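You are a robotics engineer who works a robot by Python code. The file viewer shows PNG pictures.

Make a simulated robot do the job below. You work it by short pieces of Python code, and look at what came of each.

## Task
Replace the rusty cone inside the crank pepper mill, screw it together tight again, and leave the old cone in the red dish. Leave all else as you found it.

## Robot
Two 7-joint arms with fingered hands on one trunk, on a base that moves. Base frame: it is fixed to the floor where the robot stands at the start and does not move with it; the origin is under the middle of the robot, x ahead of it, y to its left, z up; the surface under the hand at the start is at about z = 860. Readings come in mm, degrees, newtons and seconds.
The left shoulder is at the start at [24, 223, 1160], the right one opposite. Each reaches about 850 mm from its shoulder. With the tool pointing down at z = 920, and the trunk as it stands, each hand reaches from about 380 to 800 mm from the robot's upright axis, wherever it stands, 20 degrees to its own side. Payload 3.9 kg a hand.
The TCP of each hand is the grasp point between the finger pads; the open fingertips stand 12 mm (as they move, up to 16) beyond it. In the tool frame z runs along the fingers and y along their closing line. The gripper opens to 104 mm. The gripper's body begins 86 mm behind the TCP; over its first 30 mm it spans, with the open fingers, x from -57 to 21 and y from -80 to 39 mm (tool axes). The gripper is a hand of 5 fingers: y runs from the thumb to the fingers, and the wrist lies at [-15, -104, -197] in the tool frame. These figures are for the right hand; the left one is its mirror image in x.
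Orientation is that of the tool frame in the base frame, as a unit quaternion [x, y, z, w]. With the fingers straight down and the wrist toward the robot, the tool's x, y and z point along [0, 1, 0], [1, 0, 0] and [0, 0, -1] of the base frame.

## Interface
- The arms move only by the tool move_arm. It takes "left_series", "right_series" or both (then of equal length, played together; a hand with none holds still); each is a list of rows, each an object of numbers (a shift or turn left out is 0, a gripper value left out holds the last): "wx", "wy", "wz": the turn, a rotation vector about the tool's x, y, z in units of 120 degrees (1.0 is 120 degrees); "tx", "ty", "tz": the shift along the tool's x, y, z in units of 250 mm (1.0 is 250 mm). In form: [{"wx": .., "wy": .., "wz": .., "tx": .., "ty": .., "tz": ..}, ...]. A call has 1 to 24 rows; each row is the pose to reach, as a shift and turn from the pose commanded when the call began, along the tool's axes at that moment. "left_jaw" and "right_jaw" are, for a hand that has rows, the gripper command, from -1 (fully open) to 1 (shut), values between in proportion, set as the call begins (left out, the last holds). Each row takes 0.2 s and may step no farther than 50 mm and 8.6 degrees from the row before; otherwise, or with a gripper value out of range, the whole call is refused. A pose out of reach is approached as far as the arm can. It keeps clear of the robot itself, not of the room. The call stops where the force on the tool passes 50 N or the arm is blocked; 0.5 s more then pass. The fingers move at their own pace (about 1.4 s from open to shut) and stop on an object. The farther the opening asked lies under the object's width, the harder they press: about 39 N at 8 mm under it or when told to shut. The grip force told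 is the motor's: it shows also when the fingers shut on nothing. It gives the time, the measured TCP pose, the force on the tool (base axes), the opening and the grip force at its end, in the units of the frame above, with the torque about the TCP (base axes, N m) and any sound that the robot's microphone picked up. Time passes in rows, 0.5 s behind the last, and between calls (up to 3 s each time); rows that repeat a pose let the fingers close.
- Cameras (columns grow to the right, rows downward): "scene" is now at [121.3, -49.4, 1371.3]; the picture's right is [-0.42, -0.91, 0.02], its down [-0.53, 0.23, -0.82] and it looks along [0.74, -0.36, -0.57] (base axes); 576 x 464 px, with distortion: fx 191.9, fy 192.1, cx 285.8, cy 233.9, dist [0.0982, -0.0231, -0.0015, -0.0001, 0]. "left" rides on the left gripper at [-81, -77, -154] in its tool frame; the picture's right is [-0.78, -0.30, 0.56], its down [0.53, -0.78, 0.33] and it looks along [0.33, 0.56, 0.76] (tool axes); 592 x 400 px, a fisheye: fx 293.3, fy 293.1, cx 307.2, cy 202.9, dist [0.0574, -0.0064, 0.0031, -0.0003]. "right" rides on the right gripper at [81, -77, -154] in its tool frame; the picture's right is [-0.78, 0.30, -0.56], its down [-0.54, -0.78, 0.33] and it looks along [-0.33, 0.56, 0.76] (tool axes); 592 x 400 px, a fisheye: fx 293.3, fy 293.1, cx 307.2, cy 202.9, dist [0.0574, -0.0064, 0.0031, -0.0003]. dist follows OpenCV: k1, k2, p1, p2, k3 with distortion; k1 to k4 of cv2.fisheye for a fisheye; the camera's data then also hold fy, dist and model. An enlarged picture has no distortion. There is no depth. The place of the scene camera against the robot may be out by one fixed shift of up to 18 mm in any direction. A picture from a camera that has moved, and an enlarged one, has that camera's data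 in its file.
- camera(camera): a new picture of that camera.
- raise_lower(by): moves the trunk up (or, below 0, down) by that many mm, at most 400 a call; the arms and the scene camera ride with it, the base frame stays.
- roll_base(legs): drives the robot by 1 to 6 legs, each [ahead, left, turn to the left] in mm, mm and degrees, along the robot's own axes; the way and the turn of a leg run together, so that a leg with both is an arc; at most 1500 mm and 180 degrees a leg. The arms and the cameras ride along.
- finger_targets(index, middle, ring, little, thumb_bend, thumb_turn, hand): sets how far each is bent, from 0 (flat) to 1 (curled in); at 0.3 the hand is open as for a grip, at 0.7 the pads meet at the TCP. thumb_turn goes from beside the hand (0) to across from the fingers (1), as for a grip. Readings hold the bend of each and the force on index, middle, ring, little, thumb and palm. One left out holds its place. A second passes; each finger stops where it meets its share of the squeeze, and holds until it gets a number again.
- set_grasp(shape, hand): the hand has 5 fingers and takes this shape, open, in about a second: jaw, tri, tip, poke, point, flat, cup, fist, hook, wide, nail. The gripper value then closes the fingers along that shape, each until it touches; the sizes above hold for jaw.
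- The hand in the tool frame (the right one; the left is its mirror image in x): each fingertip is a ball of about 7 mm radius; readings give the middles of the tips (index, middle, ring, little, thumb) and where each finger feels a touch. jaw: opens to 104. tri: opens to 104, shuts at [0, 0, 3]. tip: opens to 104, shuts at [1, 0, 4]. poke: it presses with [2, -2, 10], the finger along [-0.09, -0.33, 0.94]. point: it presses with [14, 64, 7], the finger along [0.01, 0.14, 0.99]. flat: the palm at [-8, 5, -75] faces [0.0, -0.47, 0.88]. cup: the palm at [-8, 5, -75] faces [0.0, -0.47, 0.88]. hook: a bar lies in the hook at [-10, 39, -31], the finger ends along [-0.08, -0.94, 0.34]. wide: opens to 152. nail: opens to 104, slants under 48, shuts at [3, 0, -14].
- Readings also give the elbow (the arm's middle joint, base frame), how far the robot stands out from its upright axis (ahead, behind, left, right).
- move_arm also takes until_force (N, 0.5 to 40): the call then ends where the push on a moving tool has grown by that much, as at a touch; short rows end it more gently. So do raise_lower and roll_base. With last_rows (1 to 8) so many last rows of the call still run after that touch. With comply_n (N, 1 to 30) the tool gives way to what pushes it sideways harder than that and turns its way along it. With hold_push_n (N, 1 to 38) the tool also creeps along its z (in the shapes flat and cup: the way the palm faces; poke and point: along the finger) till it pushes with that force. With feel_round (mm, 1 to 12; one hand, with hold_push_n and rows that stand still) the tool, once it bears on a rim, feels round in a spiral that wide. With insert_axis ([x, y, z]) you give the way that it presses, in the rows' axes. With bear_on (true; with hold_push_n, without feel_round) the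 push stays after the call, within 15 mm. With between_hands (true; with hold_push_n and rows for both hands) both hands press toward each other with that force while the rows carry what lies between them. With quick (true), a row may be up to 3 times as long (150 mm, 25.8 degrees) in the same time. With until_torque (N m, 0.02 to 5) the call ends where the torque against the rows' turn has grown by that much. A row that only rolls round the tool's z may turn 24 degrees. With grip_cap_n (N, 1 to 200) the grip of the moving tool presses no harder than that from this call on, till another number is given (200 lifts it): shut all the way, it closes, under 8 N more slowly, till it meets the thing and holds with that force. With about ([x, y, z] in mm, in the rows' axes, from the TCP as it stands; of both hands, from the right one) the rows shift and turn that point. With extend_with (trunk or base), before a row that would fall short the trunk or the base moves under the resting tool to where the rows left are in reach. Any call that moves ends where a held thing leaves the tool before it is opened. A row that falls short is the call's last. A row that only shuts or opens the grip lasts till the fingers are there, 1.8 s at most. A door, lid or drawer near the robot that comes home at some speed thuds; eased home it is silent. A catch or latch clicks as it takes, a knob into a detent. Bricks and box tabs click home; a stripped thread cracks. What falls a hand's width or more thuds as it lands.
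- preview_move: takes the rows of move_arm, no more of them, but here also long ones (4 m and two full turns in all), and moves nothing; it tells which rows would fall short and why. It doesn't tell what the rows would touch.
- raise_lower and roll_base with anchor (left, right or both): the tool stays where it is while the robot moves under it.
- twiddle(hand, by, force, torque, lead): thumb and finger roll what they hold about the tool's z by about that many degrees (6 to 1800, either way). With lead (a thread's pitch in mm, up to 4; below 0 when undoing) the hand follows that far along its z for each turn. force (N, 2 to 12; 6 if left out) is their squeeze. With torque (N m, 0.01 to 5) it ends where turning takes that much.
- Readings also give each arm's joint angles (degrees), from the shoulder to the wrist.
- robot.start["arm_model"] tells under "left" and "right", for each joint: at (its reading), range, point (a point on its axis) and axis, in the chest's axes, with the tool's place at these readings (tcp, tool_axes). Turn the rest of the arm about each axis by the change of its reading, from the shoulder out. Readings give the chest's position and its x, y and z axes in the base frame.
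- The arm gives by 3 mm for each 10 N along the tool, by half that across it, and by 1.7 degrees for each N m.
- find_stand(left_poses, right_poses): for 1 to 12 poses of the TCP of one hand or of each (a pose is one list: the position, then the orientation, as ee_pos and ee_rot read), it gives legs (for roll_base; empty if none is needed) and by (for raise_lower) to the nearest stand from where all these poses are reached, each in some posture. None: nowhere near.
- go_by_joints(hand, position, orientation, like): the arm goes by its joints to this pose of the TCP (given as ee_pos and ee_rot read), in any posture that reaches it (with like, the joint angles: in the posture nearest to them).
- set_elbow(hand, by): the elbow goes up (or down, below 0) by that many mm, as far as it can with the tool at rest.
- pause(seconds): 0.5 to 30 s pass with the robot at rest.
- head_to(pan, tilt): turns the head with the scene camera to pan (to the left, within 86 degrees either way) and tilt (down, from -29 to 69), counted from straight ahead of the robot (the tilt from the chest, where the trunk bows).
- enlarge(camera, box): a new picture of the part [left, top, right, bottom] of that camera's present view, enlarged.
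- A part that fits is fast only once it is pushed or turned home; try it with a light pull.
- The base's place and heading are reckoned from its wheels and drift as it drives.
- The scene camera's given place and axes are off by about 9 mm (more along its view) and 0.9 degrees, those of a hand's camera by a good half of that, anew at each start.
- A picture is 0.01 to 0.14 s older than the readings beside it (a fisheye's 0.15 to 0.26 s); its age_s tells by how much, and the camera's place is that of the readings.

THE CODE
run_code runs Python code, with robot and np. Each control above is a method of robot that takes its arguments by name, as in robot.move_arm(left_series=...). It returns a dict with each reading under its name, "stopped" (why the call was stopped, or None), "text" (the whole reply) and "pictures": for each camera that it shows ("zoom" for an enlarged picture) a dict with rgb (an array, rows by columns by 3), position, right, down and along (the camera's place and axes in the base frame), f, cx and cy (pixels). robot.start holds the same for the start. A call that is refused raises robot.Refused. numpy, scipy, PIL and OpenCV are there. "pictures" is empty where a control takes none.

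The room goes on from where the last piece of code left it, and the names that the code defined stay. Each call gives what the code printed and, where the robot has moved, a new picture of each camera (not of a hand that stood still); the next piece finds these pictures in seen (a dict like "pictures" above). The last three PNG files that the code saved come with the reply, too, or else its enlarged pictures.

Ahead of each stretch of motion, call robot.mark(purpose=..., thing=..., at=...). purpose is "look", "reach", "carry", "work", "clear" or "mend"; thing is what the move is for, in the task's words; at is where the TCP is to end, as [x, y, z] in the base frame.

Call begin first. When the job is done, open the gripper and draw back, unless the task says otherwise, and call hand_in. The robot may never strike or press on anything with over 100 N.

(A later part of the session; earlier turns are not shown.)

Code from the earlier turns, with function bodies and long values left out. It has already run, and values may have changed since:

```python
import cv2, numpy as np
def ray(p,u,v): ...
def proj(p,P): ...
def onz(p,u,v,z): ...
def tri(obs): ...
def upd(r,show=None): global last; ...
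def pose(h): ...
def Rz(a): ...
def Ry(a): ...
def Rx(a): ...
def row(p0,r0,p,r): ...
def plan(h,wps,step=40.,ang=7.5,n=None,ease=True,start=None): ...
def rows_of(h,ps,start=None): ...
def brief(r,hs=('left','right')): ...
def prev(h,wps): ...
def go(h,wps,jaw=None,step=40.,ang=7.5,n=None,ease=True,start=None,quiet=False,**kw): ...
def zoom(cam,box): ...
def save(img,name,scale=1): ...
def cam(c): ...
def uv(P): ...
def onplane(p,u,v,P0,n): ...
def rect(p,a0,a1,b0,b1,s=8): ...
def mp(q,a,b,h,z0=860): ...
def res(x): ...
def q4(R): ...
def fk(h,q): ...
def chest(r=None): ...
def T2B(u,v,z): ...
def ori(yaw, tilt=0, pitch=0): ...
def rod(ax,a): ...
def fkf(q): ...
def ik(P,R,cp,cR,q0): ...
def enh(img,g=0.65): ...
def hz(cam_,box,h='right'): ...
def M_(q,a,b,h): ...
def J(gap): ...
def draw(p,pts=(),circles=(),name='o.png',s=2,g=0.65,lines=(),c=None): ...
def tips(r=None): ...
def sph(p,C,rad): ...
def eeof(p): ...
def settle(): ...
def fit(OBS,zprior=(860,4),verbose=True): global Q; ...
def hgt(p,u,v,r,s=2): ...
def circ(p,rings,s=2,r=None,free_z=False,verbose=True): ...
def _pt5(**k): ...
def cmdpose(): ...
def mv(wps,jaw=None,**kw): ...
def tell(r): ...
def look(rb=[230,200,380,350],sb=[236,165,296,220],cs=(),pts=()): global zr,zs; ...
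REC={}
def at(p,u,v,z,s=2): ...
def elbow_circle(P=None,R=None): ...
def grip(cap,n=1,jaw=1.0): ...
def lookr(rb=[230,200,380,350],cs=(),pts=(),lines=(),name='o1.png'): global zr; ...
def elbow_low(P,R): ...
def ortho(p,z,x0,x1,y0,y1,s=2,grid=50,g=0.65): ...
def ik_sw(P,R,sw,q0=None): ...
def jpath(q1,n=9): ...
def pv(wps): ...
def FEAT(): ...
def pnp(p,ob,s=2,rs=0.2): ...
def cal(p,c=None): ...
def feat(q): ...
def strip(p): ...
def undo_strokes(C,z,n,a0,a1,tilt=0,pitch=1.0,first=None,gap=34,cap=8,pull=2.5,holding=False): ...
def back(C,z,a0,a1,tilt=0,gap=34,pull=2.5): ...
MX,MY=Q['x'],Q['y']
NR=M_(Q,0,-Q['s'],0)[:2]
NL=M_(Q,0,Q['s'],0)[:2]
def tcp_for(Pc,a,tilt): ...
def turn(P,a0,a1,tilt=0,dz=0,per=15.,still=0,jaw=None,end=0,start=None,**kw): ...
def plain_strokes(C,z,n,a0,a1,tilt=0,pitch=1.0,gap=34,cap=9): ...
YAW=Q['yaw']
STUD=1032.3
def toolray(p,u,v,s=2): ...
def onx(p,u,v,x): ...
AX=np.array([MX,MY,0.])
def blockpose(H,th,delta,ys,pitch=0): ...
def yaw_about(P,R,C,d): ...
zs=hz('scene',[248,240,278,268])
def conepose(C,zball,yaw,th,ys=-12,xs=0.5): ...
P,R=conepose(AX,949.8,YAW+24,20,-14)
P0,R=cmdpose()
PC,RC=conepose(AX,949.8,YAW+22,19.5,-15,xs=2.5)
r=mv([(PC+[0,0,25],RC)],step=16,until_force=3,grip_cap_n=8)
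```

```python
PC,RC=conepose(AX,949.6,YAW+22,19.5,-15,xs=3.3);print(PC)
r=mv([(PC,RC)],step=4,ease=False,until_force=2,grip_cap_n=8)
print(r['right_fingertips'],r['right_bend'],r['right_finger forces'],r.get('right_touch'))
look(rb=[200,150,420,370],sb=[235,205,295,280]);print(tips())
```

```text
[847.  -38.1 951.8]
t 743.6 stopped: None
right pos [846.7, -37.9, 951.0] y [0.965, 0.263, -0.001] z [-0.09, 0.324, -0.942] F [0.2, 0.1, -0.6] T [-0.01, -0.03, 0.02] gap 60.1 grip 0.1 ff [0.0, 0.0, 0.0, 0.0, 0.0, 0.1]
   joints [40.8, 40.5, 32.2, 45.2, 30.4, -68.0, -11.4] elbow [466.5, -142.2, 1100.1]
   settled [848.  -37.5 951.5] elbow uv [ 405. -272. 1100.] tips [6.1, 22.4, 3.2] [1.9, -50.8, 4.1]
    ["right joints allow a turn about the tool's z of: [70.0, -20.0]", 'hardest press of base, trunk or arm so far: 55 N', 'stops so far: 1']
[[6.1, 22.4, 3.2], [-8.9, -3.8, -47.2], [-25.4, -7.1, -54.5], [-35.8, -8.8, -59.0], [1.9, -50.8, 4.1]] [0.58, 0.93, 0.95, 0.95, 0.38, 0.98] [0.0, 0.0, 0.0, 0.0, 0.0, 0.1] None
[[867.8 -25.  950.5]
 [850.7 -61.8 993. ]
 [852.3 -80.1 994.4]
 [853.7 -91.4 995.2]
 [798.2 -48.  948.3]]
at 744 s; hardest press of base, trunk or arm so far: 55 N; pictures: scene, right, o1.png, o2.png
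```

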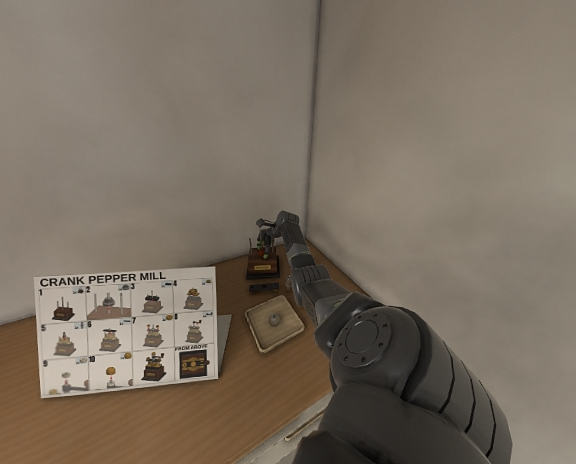

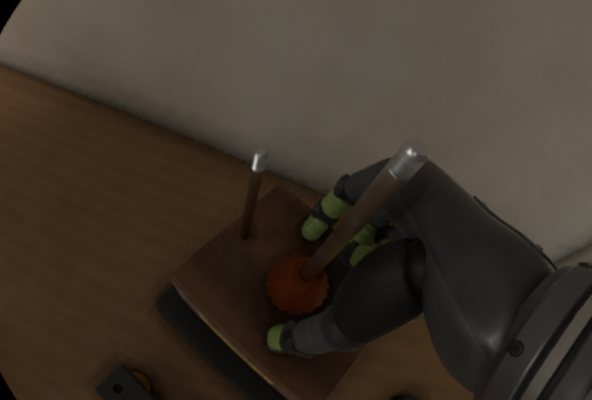

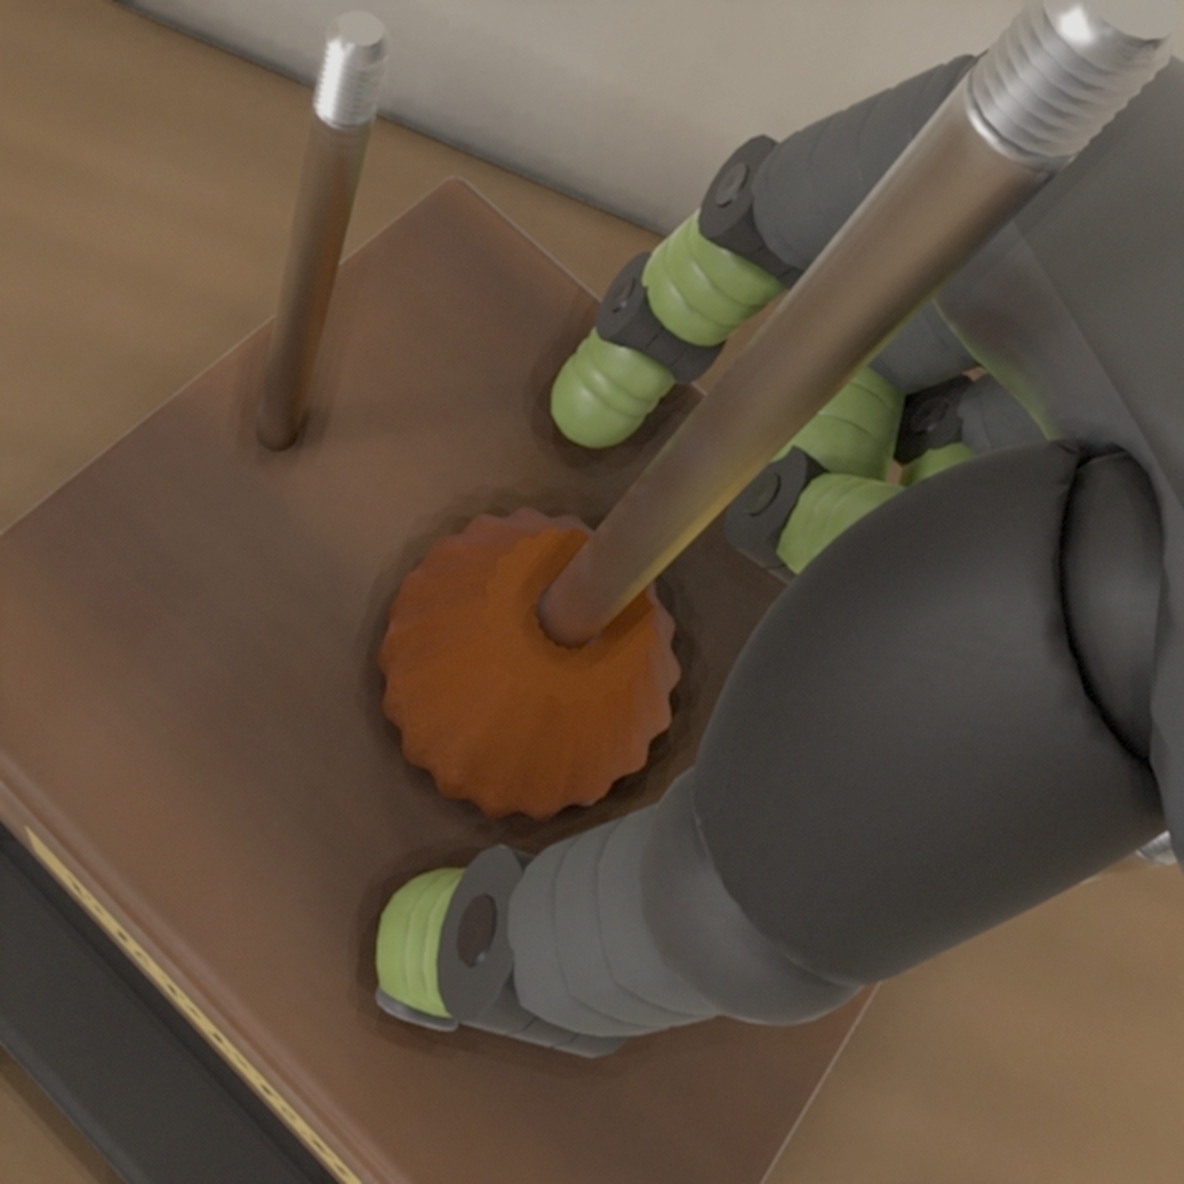

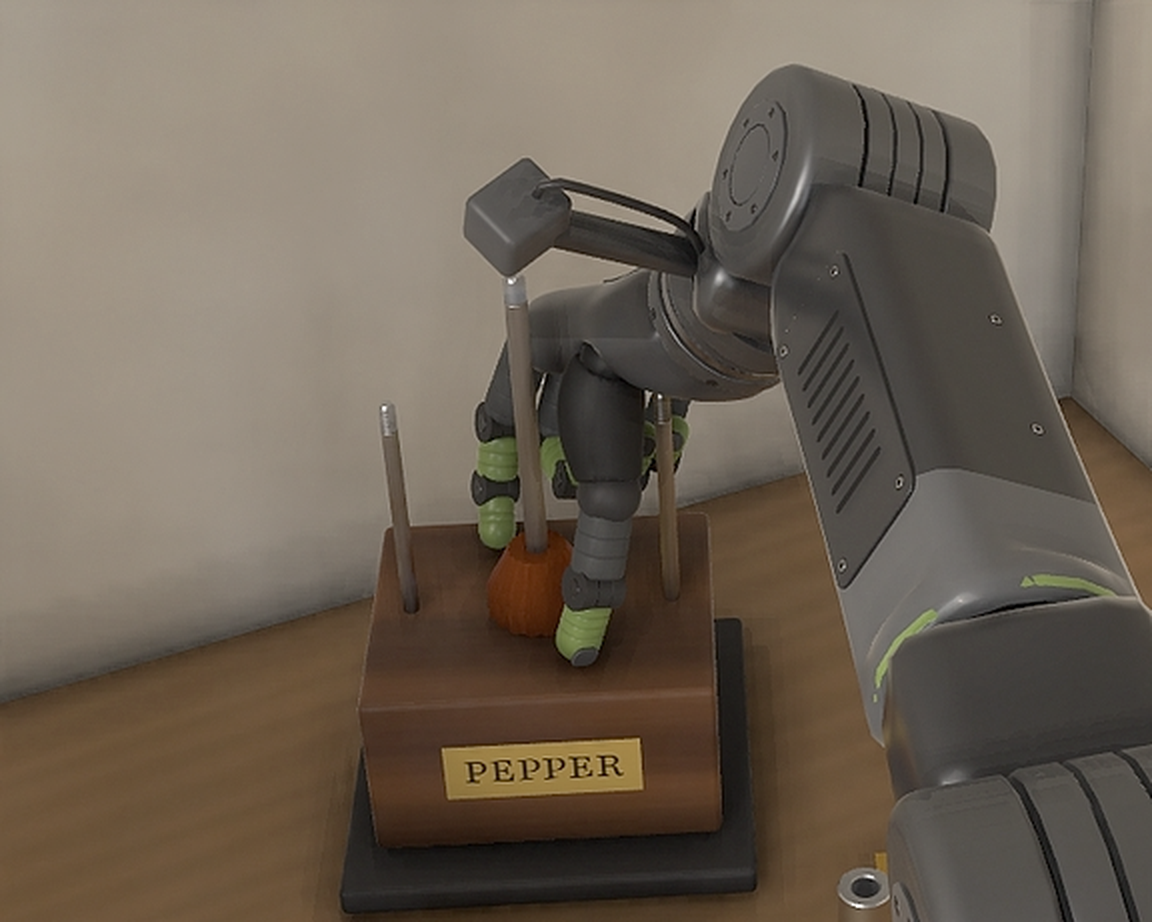

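```python
def zon(p,u,v,C,s=2):
    q=cal(p);zz=np.arange(900,1100,0.1);px=(proj(q,np.c_[np.full(len(zz),C[0]),np.full(len(zz),C[1]),zz])+.5)*s-.5
    d=np.hypot(px[:,0]-u,px[:,1]-v);return round(zz[d.argmin()],1),round(d.min(),1)
print('stud top',zon(zr,357,31,NL),'stud base',zon(zr,276,432,NL),'cone top',zon(zr,570,615,AX))
pts=[(380,655),(385,700),(405,752),(440,792),(492,815),(543,818),(592,802),(640,770),(670,722),(680,668),(527,508),(480,516),(412,580),(388,618)]
for z in (944,946,948,950): circ(zr,[(z,pts)])
print('scene: base L',zon(zs,411,607,NL),'base R',zon(zs,672,595,NR),'top L',zon(zs,388,406,NL))
draw(zr,[*tips()],[([MX,MY,947],20),([MX,MY,967.5],10.5)],'o1.png')
```

```text
stud top (np.float64(1032.7), np.float64(7.0)) stud base (np.float64(943.9), np.float64(6.3)) cone top (np.float64(970.1), np.float64(5.8))
centre [833.9 -39. ] r [21.] dz 0.0 rms 0.51 in tool [ -0.4 -14.    7.8]
centre [833.2 -38.9] r [20.8] dz 0.0 rms 0.5 in tool [  0.6 -14.7   6.1]
centre [832.4 -38.8] r [20.6] dz 0.0 rms 0.49 in tool [  1.5 -15.3   4.3]
centre [831.7 -38.8] r [20.3] dz 0.0 rms 0.49 in tool [  2.5 -16.    2.5]
scene: base L (np.float64(942.1), np.float64(1.2)) base R (np.float64(942.0), np.float64(1.6)) top L (np.float64(1030.1), np.float64(3.1))
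at 744 s; hardest press of base, trunk or arm so far: 55 N; pictures: o1.png
```

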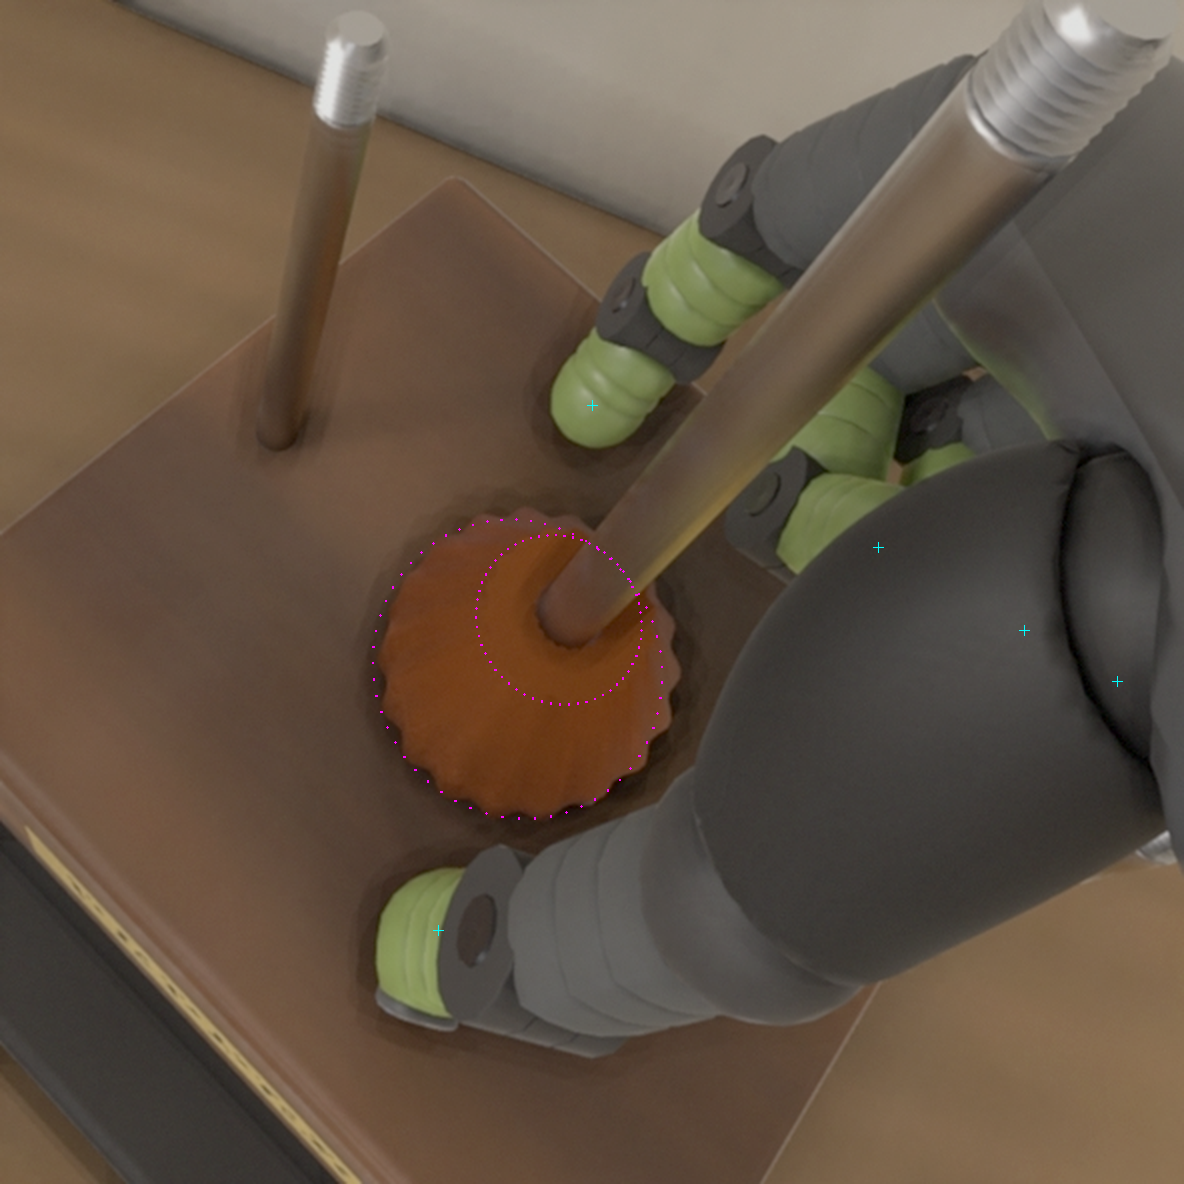

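```python
REC['cone_pre']=dict(cmd=cmdpose(),z=zr,zs=zs)
r=tell(robot.finger_targets(hand='right',index=0.72,thumb_bend=0.47))
print(r['right_fingertips'],r['right_bend'],r['right_finger forces'],r.get('right_touch'))
look(rb=[200,150,420,370],sb=[235,205,295,280])
```

```text
t 744.9 stopped: None
right pos [845.4, -38.4, 950.7] y [0.965, 0.261, -0.002] z [-0.089, 0.324, -0.942] F [-2.6, -0.6, 1.9] T [0.01, 0.11, -0.03] gap 40.6 grip 2.6 ff [0.0, 0.0, 0.0, 0.1, 4.7, 0.0]
   joints [40.8, 40.5, 32.2, 45.3, 30.4, -68.2, -11.2] elbow [466.5, -142.2, 1100.1]
   settled [846.5 -37.2 952.1] tips [6.8, 15.9, 3.9] [1.8, -39.7, 2.7]
    ['hardest press of base, trunk or arm so far: 55 N', 'stops so far: 1']
[[6.8, 15.9, 3.9], [-8.9, -3.8, -47.2], [-25.4, -7.1, -54.5], [-35.8, -8.8, -59.0], [1.8, -39.7, 2.7]] [0.63, 0.93, 0.95, 0.95, 0.48, 0.99] [0.0, 0.0, 0.0, 0.1, 4.7, 0.0] [None, None, None, None, [2.2, -34.7, 6.2]]
at 745 s; hardest press of base, trunk or arm so far: 55 N; pictures: scene, right, o1.png, o2.png
```

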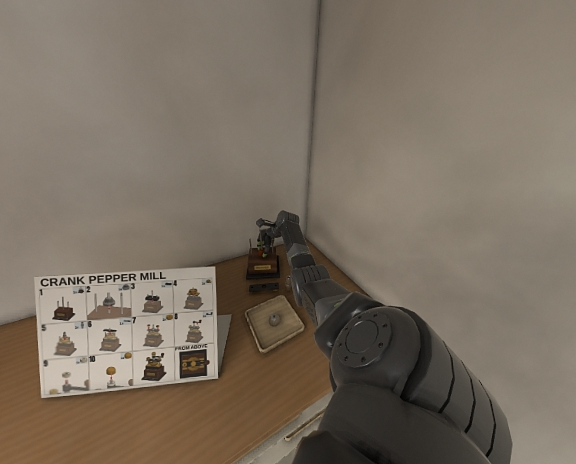

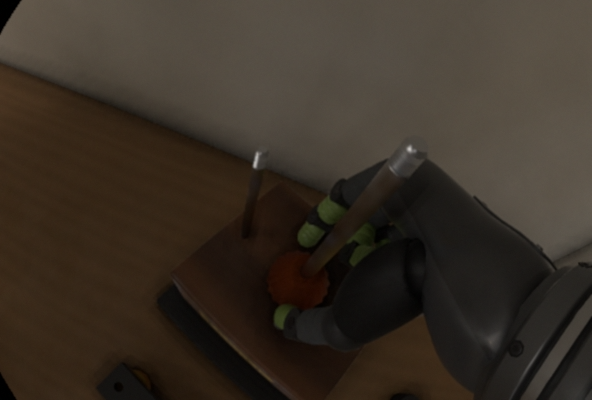

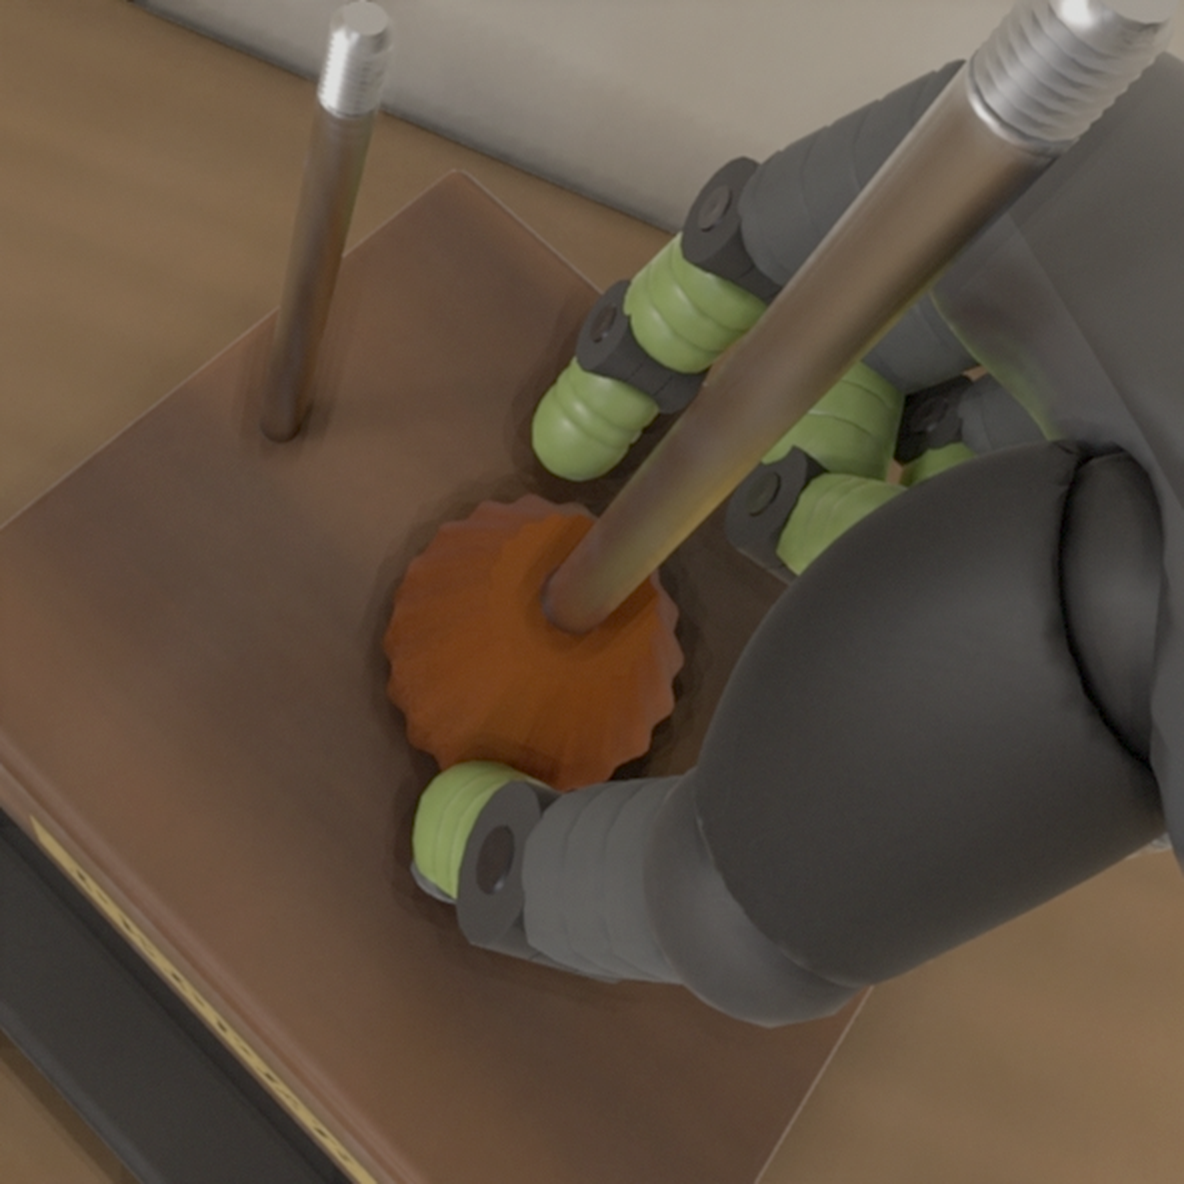

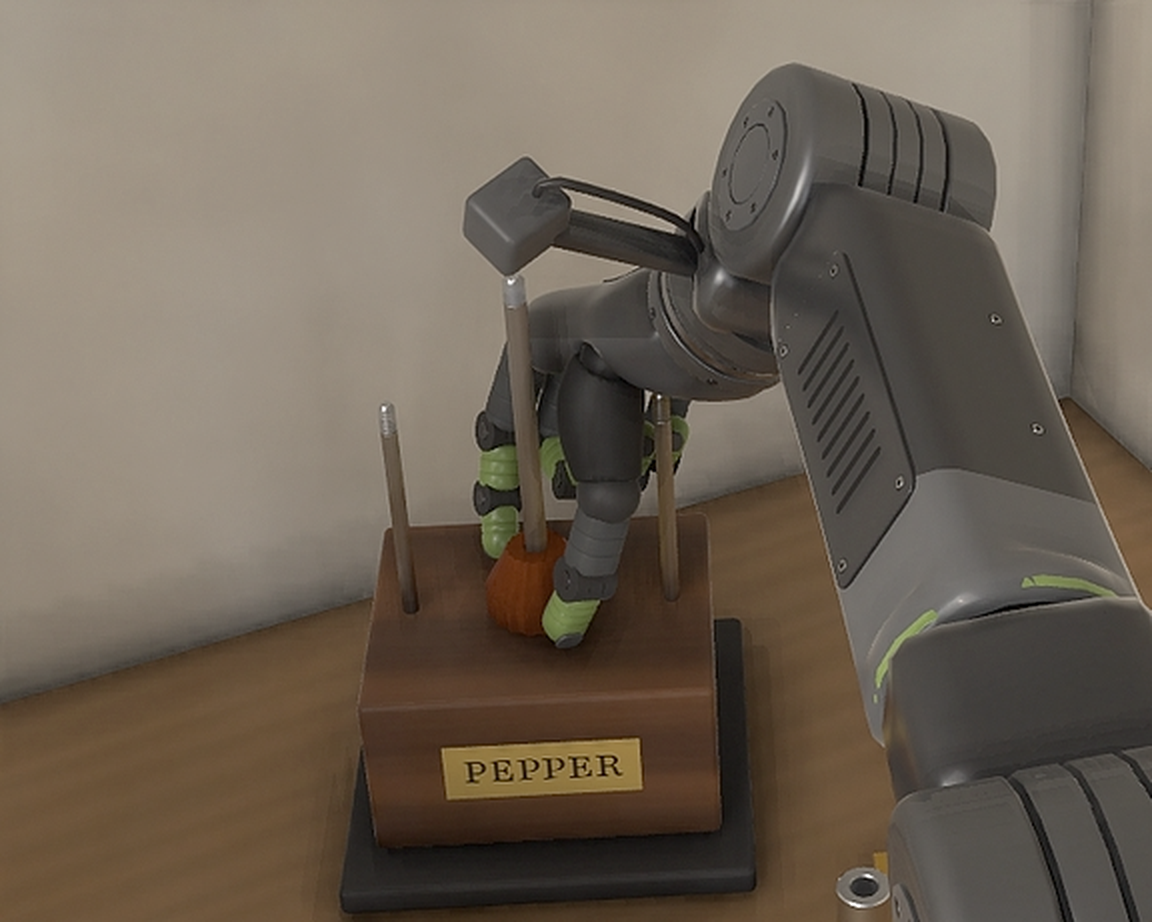

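```python
r=tell(robot.pause(seconds=0.5))
print(r['right_fingertips'],r['right_bend'],r['right_finger forces'],r.get('right_touch'))
lookr([200,150,420,370])
```

```text
t 745.4 stopped: None
right pos [845.8, -38.3, 951.1] y [0.965, 0.261, -0.002] z [-0.089, 0.324, -0.942] F [-2.2, -0.5, 2.3] T [0.0, 0.08, 0.04] gap 38.0 grip 1.7 ff [0.0, 0.1, 0.0, 0.0, 3.4, 0.0]
   joints [40.9, 40.6, 32.2, 45.2, 30.4, -68.2, -11.2] elbow [463.8, -143.7, 1101.4]
   settled [846.9 -37.3 952.4] tips [7.3, 12.8, 3.9] [2.1, -39.0, 3.8]
    ['hardest press of base, trunk or arm so far: 55 N', 'stops so far: 1']
[[7.3, 12.8, 3.9], [-8.9, -3.8, -47.2], [-25.4, -7.1, -54.5], [-35.8, -8.8, -59.0], [2.1, -39.0, 3.8]] [0.66, 0.93, 0.95, 0.95, 0.46, 0.99] [0.0, 0.1, 0.0, 0.0, 3.4, 0.0] [None, None, None, None, [0.6, -36.7, 7.1]]
at 745 s; hardest press of base, trunk or arm so far: 55 N; pictures: scene, o1.png
```

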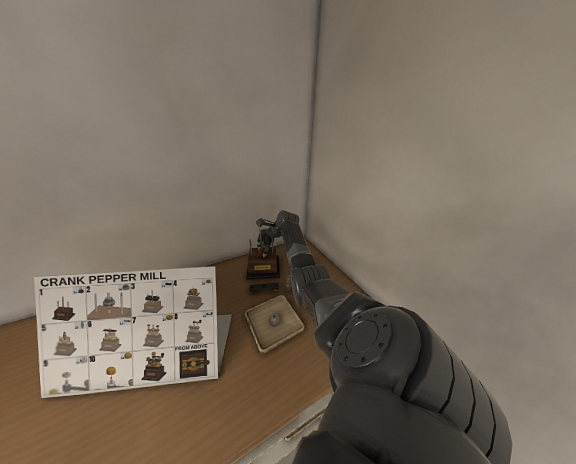

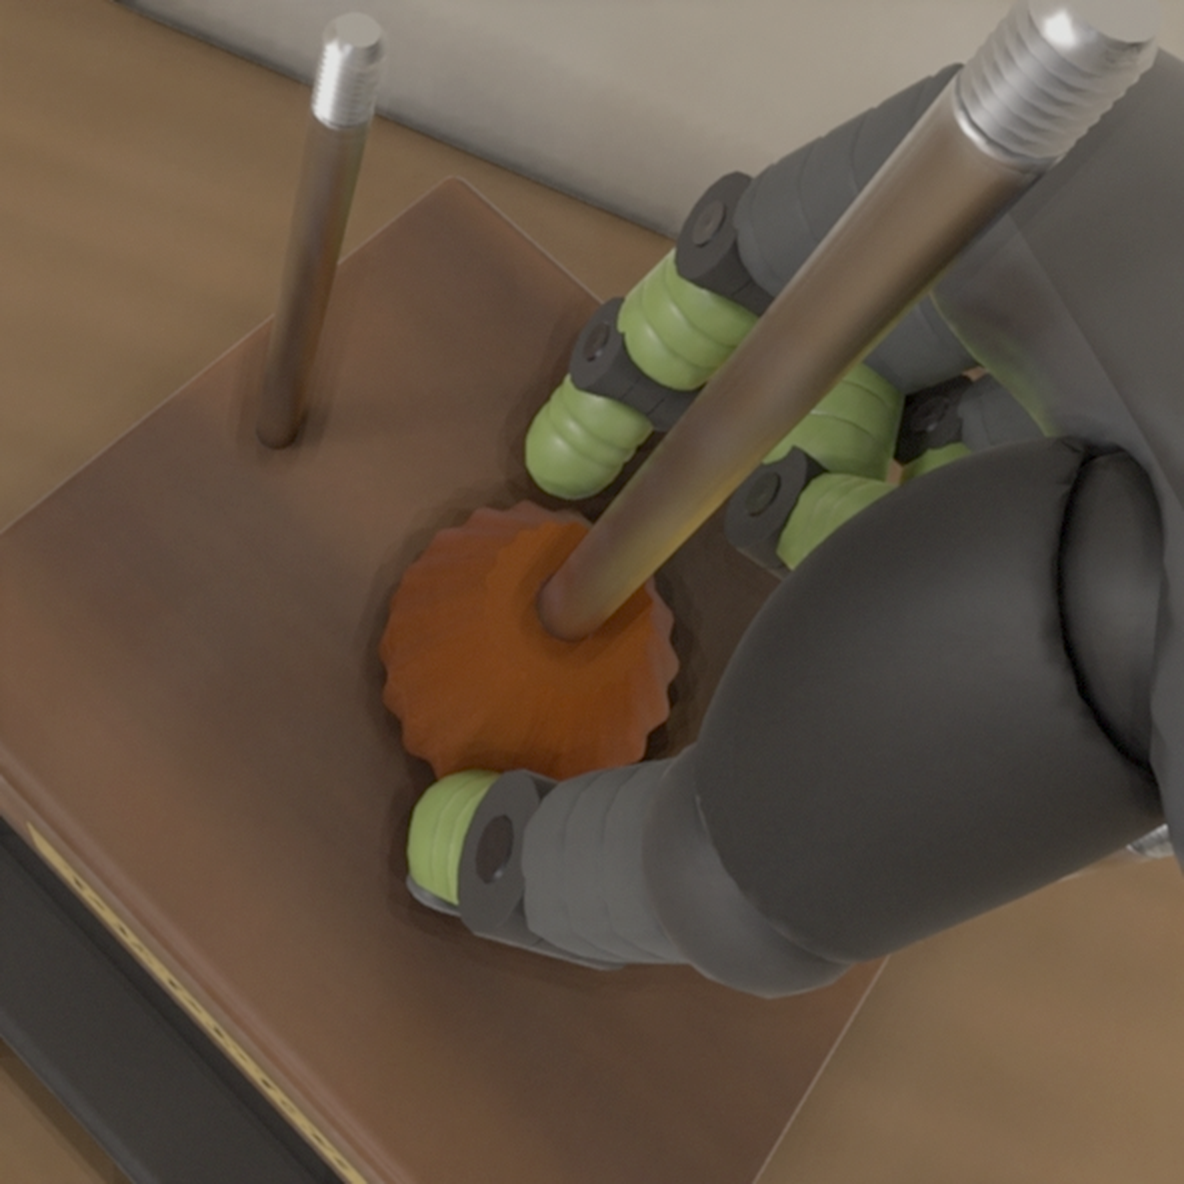

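```python
r=tell(robot.pause(seconds=1.2))
print(r['right_fingertips'],r['right_bend'],r['right_finger forces'],r.get('right_touch'))
look(rb=[200,150,420,370],sb=[245,230,285,270])
```

```text
t 746.6 stopped: None
right pos [847.4, -38.0, 951.6] y [0.965, 0.261, -0.002] z [-0.089, 0.324, -0.942] F [-0.2, 1.0, 2.4] T [-0.01, 0.09, -0.03] gap 34.6 grip 3.2 ff [2.8, 0.0, 0.0, 0.1, 4.2, 0.0]
   joints [40.9, 40.6, 32.1, 45.2, 30.4, -68.2, -11.2] elbow [463.8, -143.7, 1101.4]
   settled [845.9 -37.1 952.2] tips [5.7, 9.0, 2.7] [1.0, -40.4, 3.7]
    ['hardest press of base, trunk or arm so far: 55 N', 'stops so far: 1']
[[5.7, 9.0, 2.7], [-8.9, -3.8, -47.2], [-25.4, -7.1, -54.5], [-35.8, -8.8, -59.0], [1.0, -40.4, 3.7]] [0.69, 0.93, 0.95, 0.95, 0.47, 0.99] [2.8, 0.0, 0.0, 0.1, 4.2, 0.0] [[5.5, 4.8, 5.0], None, None, None, [0.0, -37.8, 7.0]]
at 747 s; hardest press of base, trunk or arm so far: 55 N; pictures: scene, right, o1.png, o2.png
```

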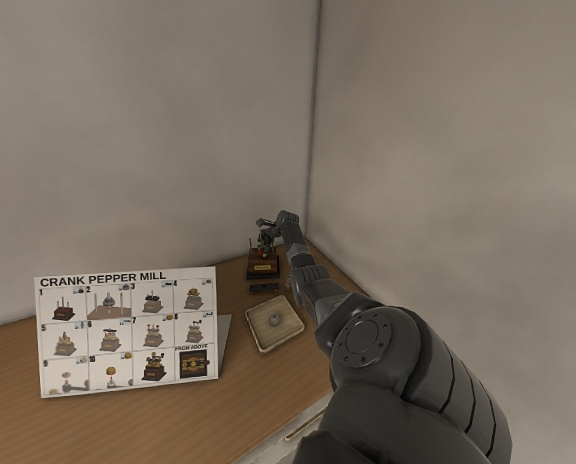

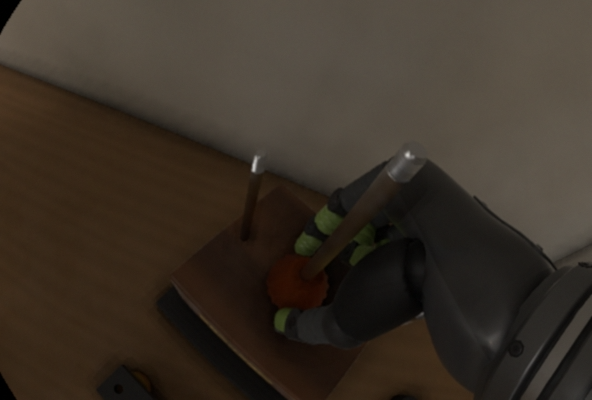

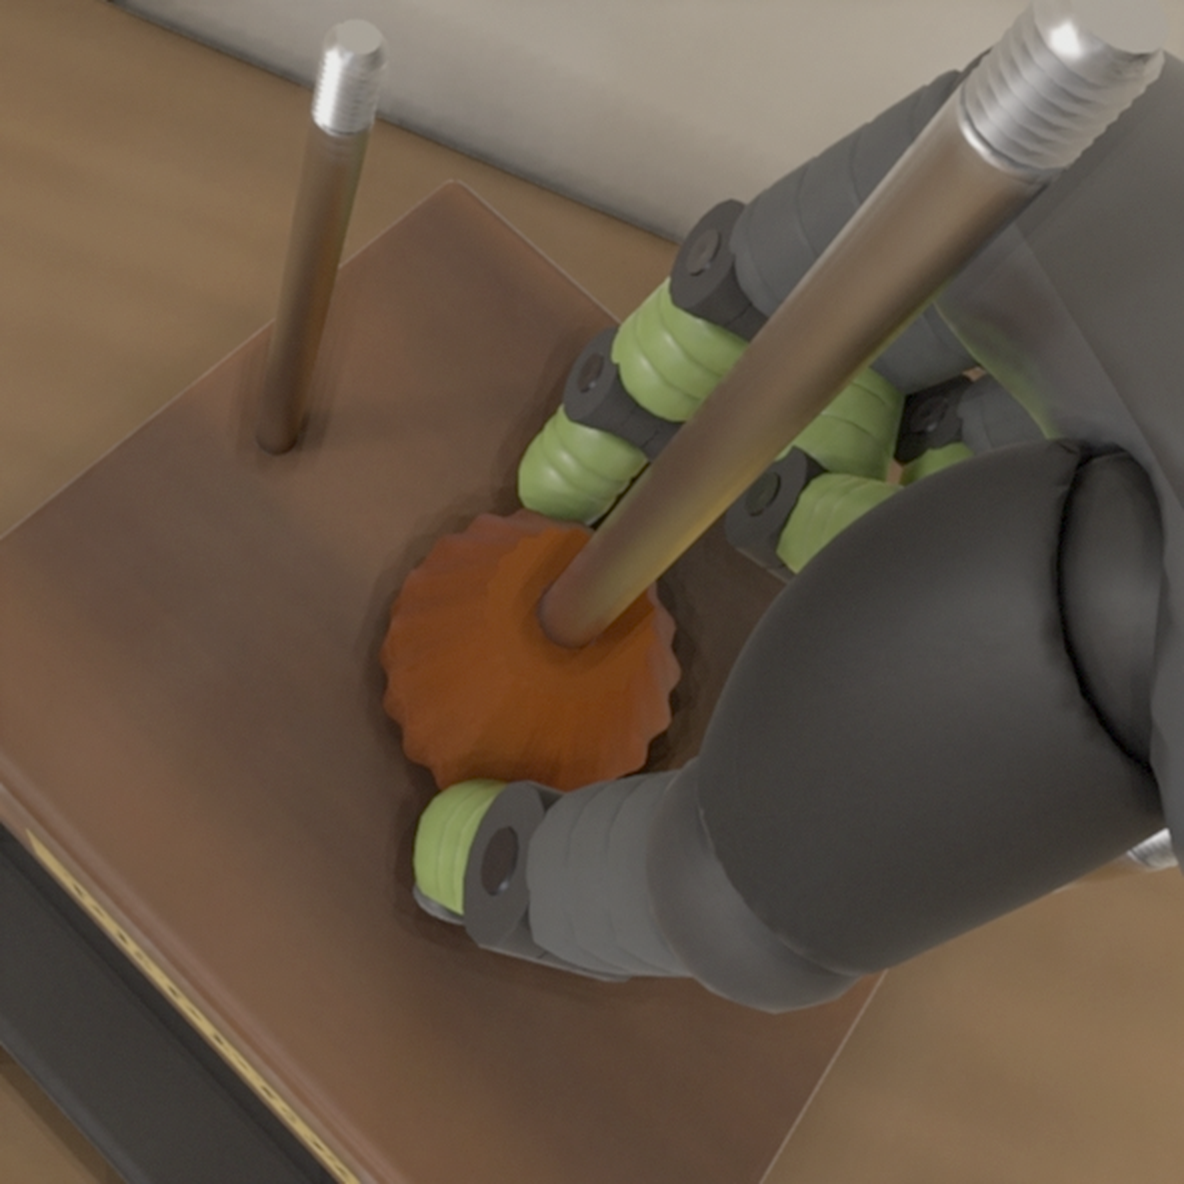

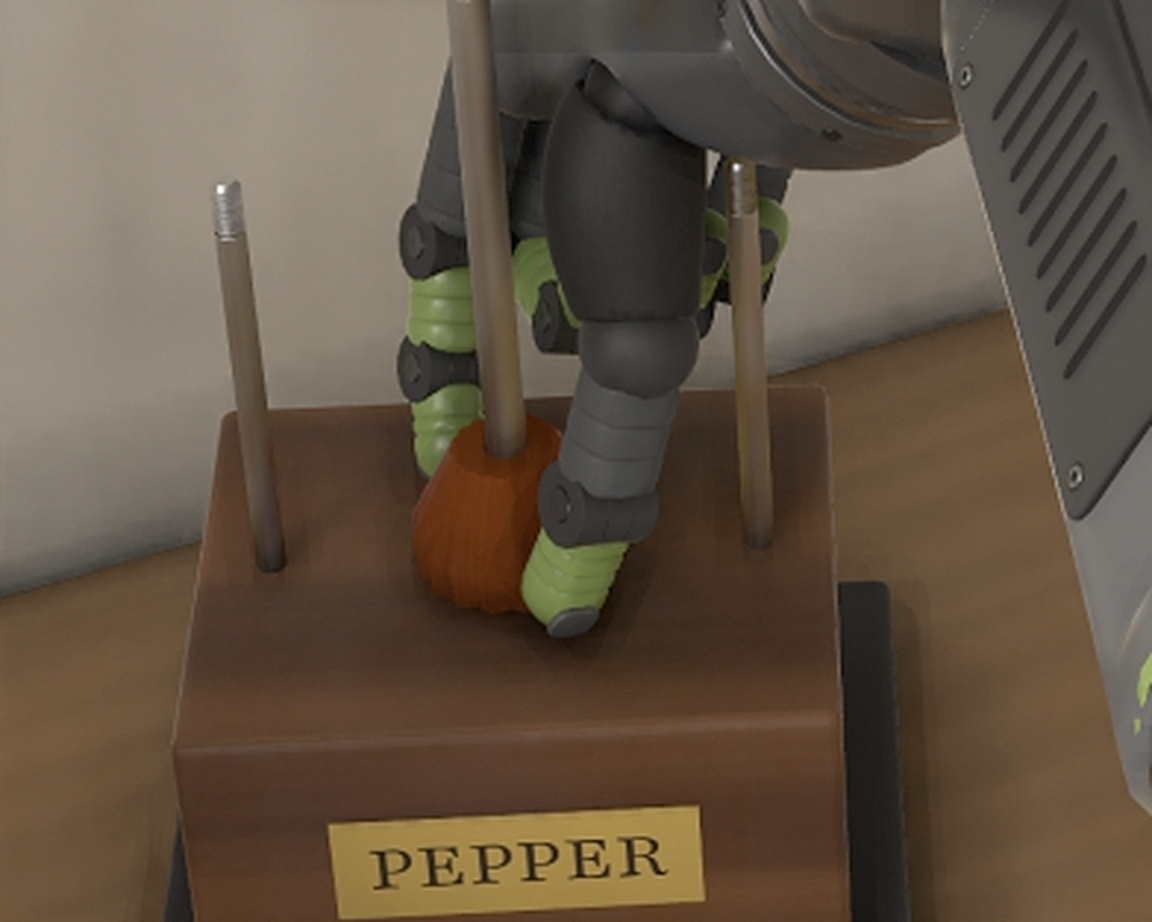

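```python
P0,R=cmdpose()
r=mv([(P0+[0,0,0.6],R)],n=1,ease=False,grip_cap_n=18)
print(r['right_fingertips'],r['right_bend'],r['right_finger forces'],r.get('right_touch'))
r=tell(robot.finger_targets(hand='right',index=0.76,thumb_bend=0.49))
print(r['right_fingertips'],r['right_bend'],r['right_finger forces'],r.get('right_touch'))
look(rb=[200,150,420,370],sb=[245,230,285,270])
```

```text
t 747.3 stopped: None
right pos [847.1, -38.0, 951.6] y [0.966, 0.259, -0.002] z [-0.089, 0.324, -0.942] F [-0.7, 0.8, 1.9] T [-0.01, 0.09, -0.05] gap 34.5 grip 3.8 ff [3.0, 0.0, 0.0, 0.1, 4.5, 0.0]
   joints [40.9, 40.6, 32.2, 45.3, 30.3, -68.2, -11.1] elbow [463.8, -143.7, 1101.4]
   settled [845.6 -37.  952.1] elbow uv [ 402. -273. 1101.] tips [6.8, 8.9, 2.7] [0.7, -39.9, 2.9]
    ["right joints allow a turn about the tool's z of: [70.0, -20.0]", 'hardest press of base, trunk or arm so far: 55 N', 'stops so far: 1']
[[6.8, 8.9, 2.7], [-8.9, -3.8, -47.2], [-25.4, -7.1, -54.5], [-35.8, -8.8, -59.0], [0.7, -39.9, 2.9]] [0.69, 0.93, 0.95, 0.95, 0.48, 0.99] [3.0, 0.0, 0.0, 0.1, 4.5, 0.0] [[5.2, 5.4, 5.0], None, None, None, [0.4, -37.2, 7.2]]
t 748.3 stopped: None
right pos [845.3, -38.6, 953.7] y [0.965, 0.261, -0.005] z [-0.092, 0.324, -0.942] F [-2.8, 2.2, 3.1] T [-0.02, 0.08, -0.03] gap 32.4 grip 8.3 ff [6.9, 0.0, 0.0, 0.0, 10.8, 0.0]
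   joints [40.9, 40.6, 32.2, 45.3, 30.4, -68.4, -11.0] elbow [463.8, -143.7, 1101.4]
   settled [846.3 -37.5 953.4] tips [5.3, 9.0, 4.3] [-2.1, -37.8, 4.0]
    ['hardest press of base, trunk or arm so far: 55 N', 'stops so far: 1']
[[5.3, 9.0, 4.3], [-8.9, -3.8, -47.2], [-25.4, -7.1, -54.5], [-35.8, -8.8, -59.0], [-2.1, -37.8, 4.0]] [0.7, 0.93, 0.95, 0.95, 0.49, 1.0] [6.9, 0.0, 0.0, 0.0, 10.8, 0.0] [[4.9, 5.6, 5.2], None, None, None, [-1.2, -34.2, 5.0]]
at 748 s; hardest press of base, trunk or arm so far: 55 N; pictures: scene, o1.png, o2.png
```

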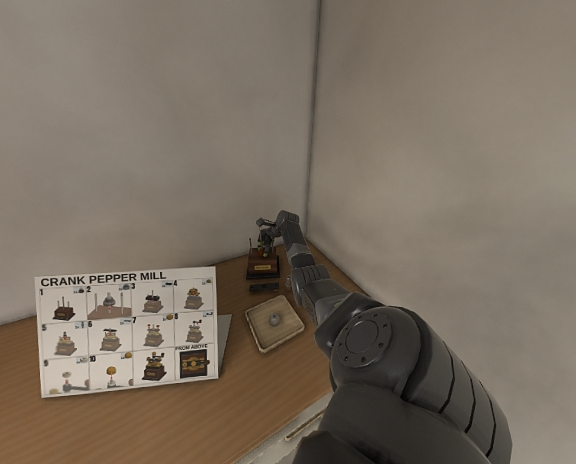

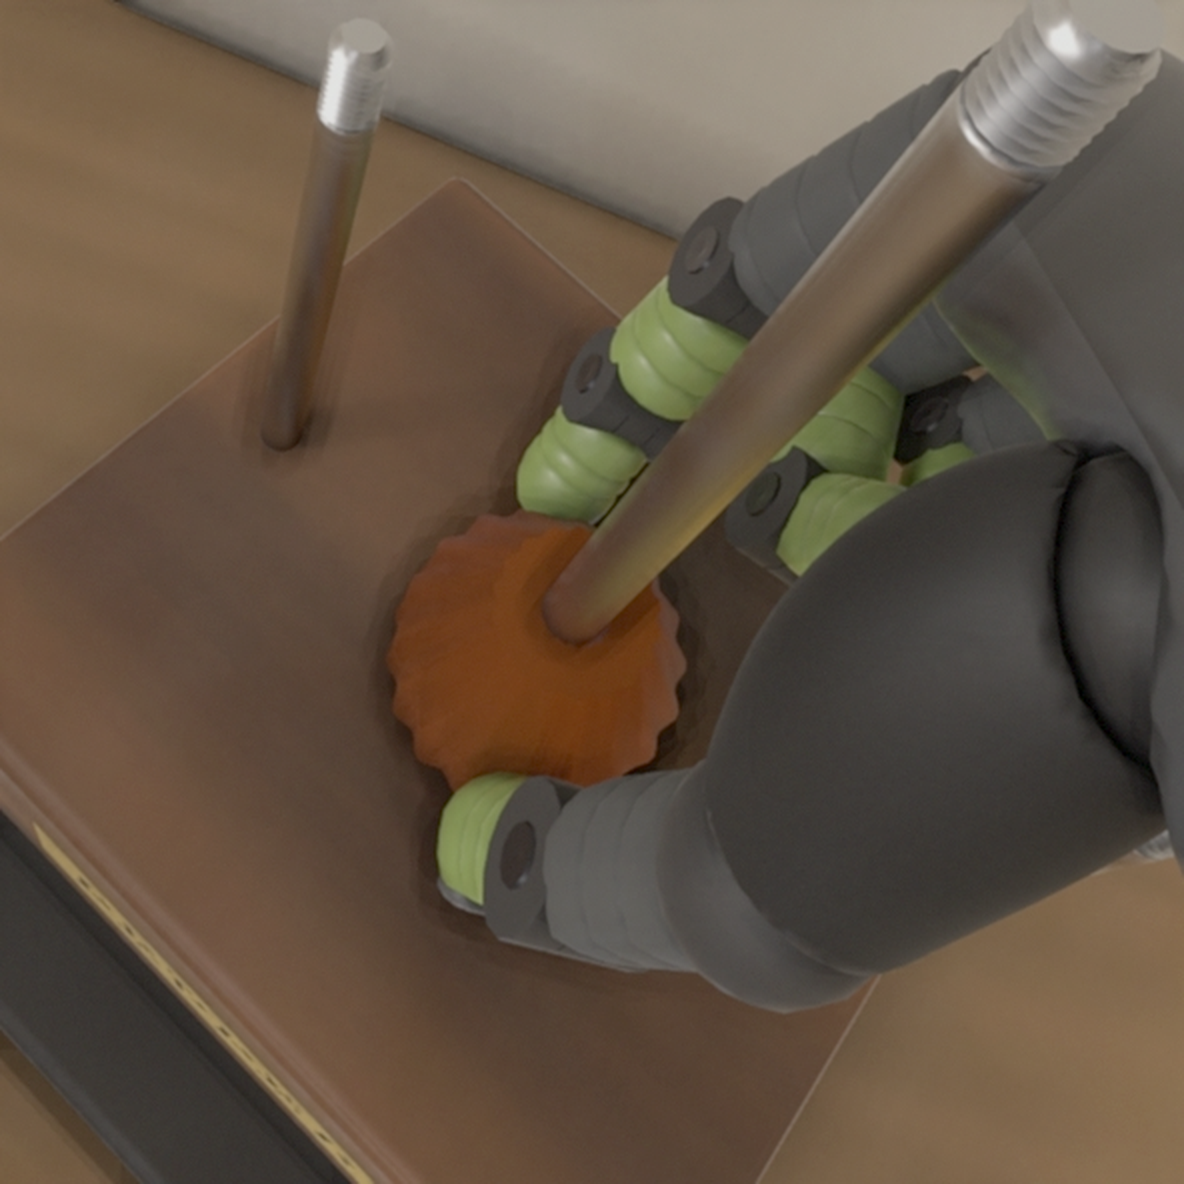

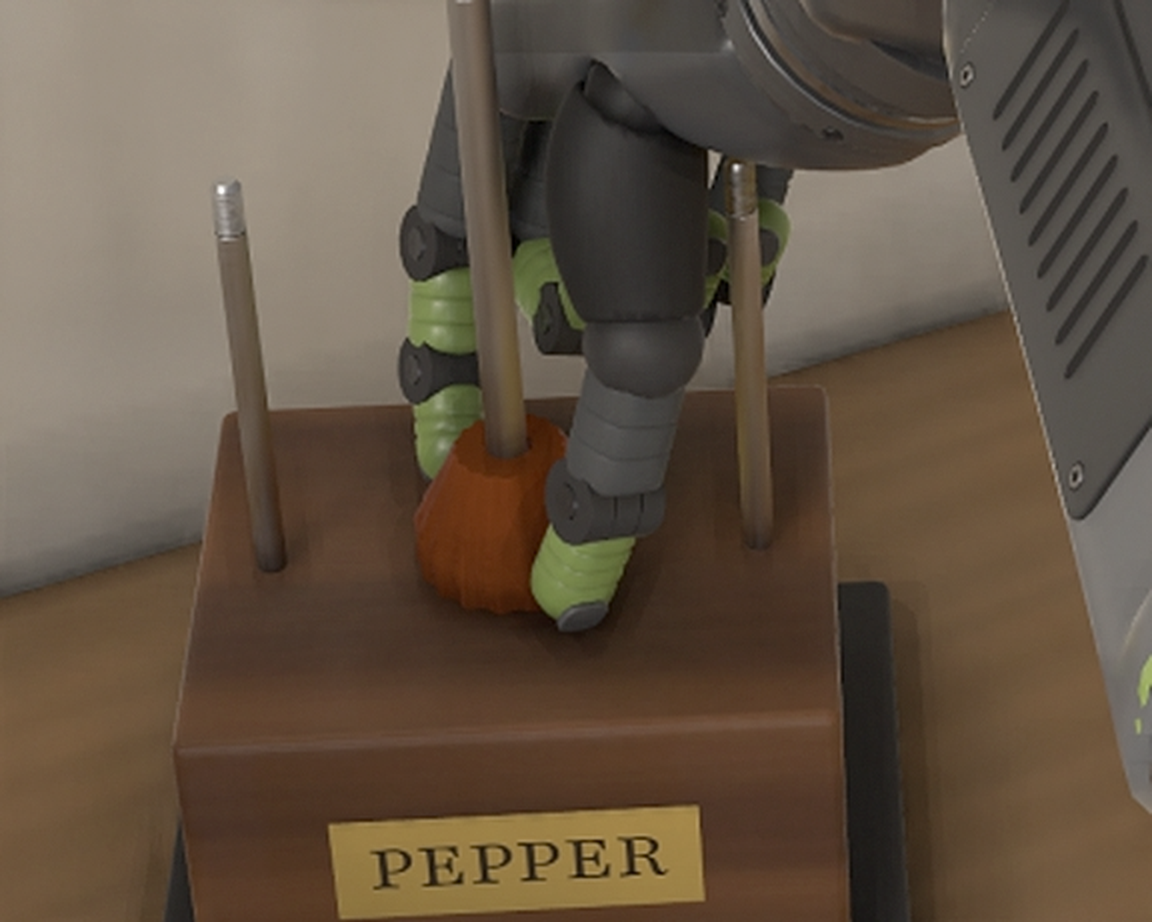

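```python
REC['cone_on']=dict(cmd=cmdpose(),z=zr,zs=zs)
P0,R=cmdpose();P1=P0+[-1.6,1.1,0]
robot.mark(purpose='carry',thing='rusty cone',at=[float(P1[0]),float(P1[1]),1110.])
r=mv([(P1+[0,0,2.5],R),(P1+[0,0,16],R)],step=3,ease=False,until_force=9,grip_cap_n=18)
print(r['right_fingertips'],r['right_bend'],r['right_finger forces'],r.get('right_touch'))
look(rb=[200,150,420,370],sb=[245,230,285,270])
```

```text
t 750.3 stopped: stopped in row 6 (right hand): the held thing left the tool; the commanded pose is now the measured one
right pos [845.8, -37.1, 968.1] y [0.965, 0.263, -0.001] z [-0.09, 0.324, -0.942] F [3.4, 1.5, 2.3] T [0.01, -0.04, 0.02] gap 19.4 grip 1.9 ff [3.8, 0.1, 0.1, 0.0, 0.0, 0.0]
   joints [40.8, 40.7, 32.0, 48.4, 30.1, -70.6, -9.4] elbow [463.8, -143.7, 1101.4]
   settled [845.8 -35.4 968.2] elbow uv [ 402. -273. 1101.] tips [4.5, -2.5, -1.3] [-4.2, -36.5, 2.2]
    ["right joints allow a turn about the tool's z of: [70.0, -30.0]", 'hardest press of base, trunk or arm so far: 55 N', 'stops so far: 1', 'stopped in row 6 (right hand): the held thing left the tool; the commanded pose is now the measured one']
[[4.5, -2.5, -1.3], [-8.9, -3.8, -47.2], [-25.4, -7.1, -54.5], [-35.8, -8.8, -59.0], [-4.2, -36.5, 2.2]] [0.74, 0.93, 0.95, 0.95, 0.55, 1.0] [3.8, 0.1, 0.1, 0.0, 0.0, 0.0] [[1.0, -4.3, 5.6], None, None, None, None]
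at 750 s; hardest press of base, trunk or arm so far: 55 N; pictures: scene, right, o1.png, o2.png
```

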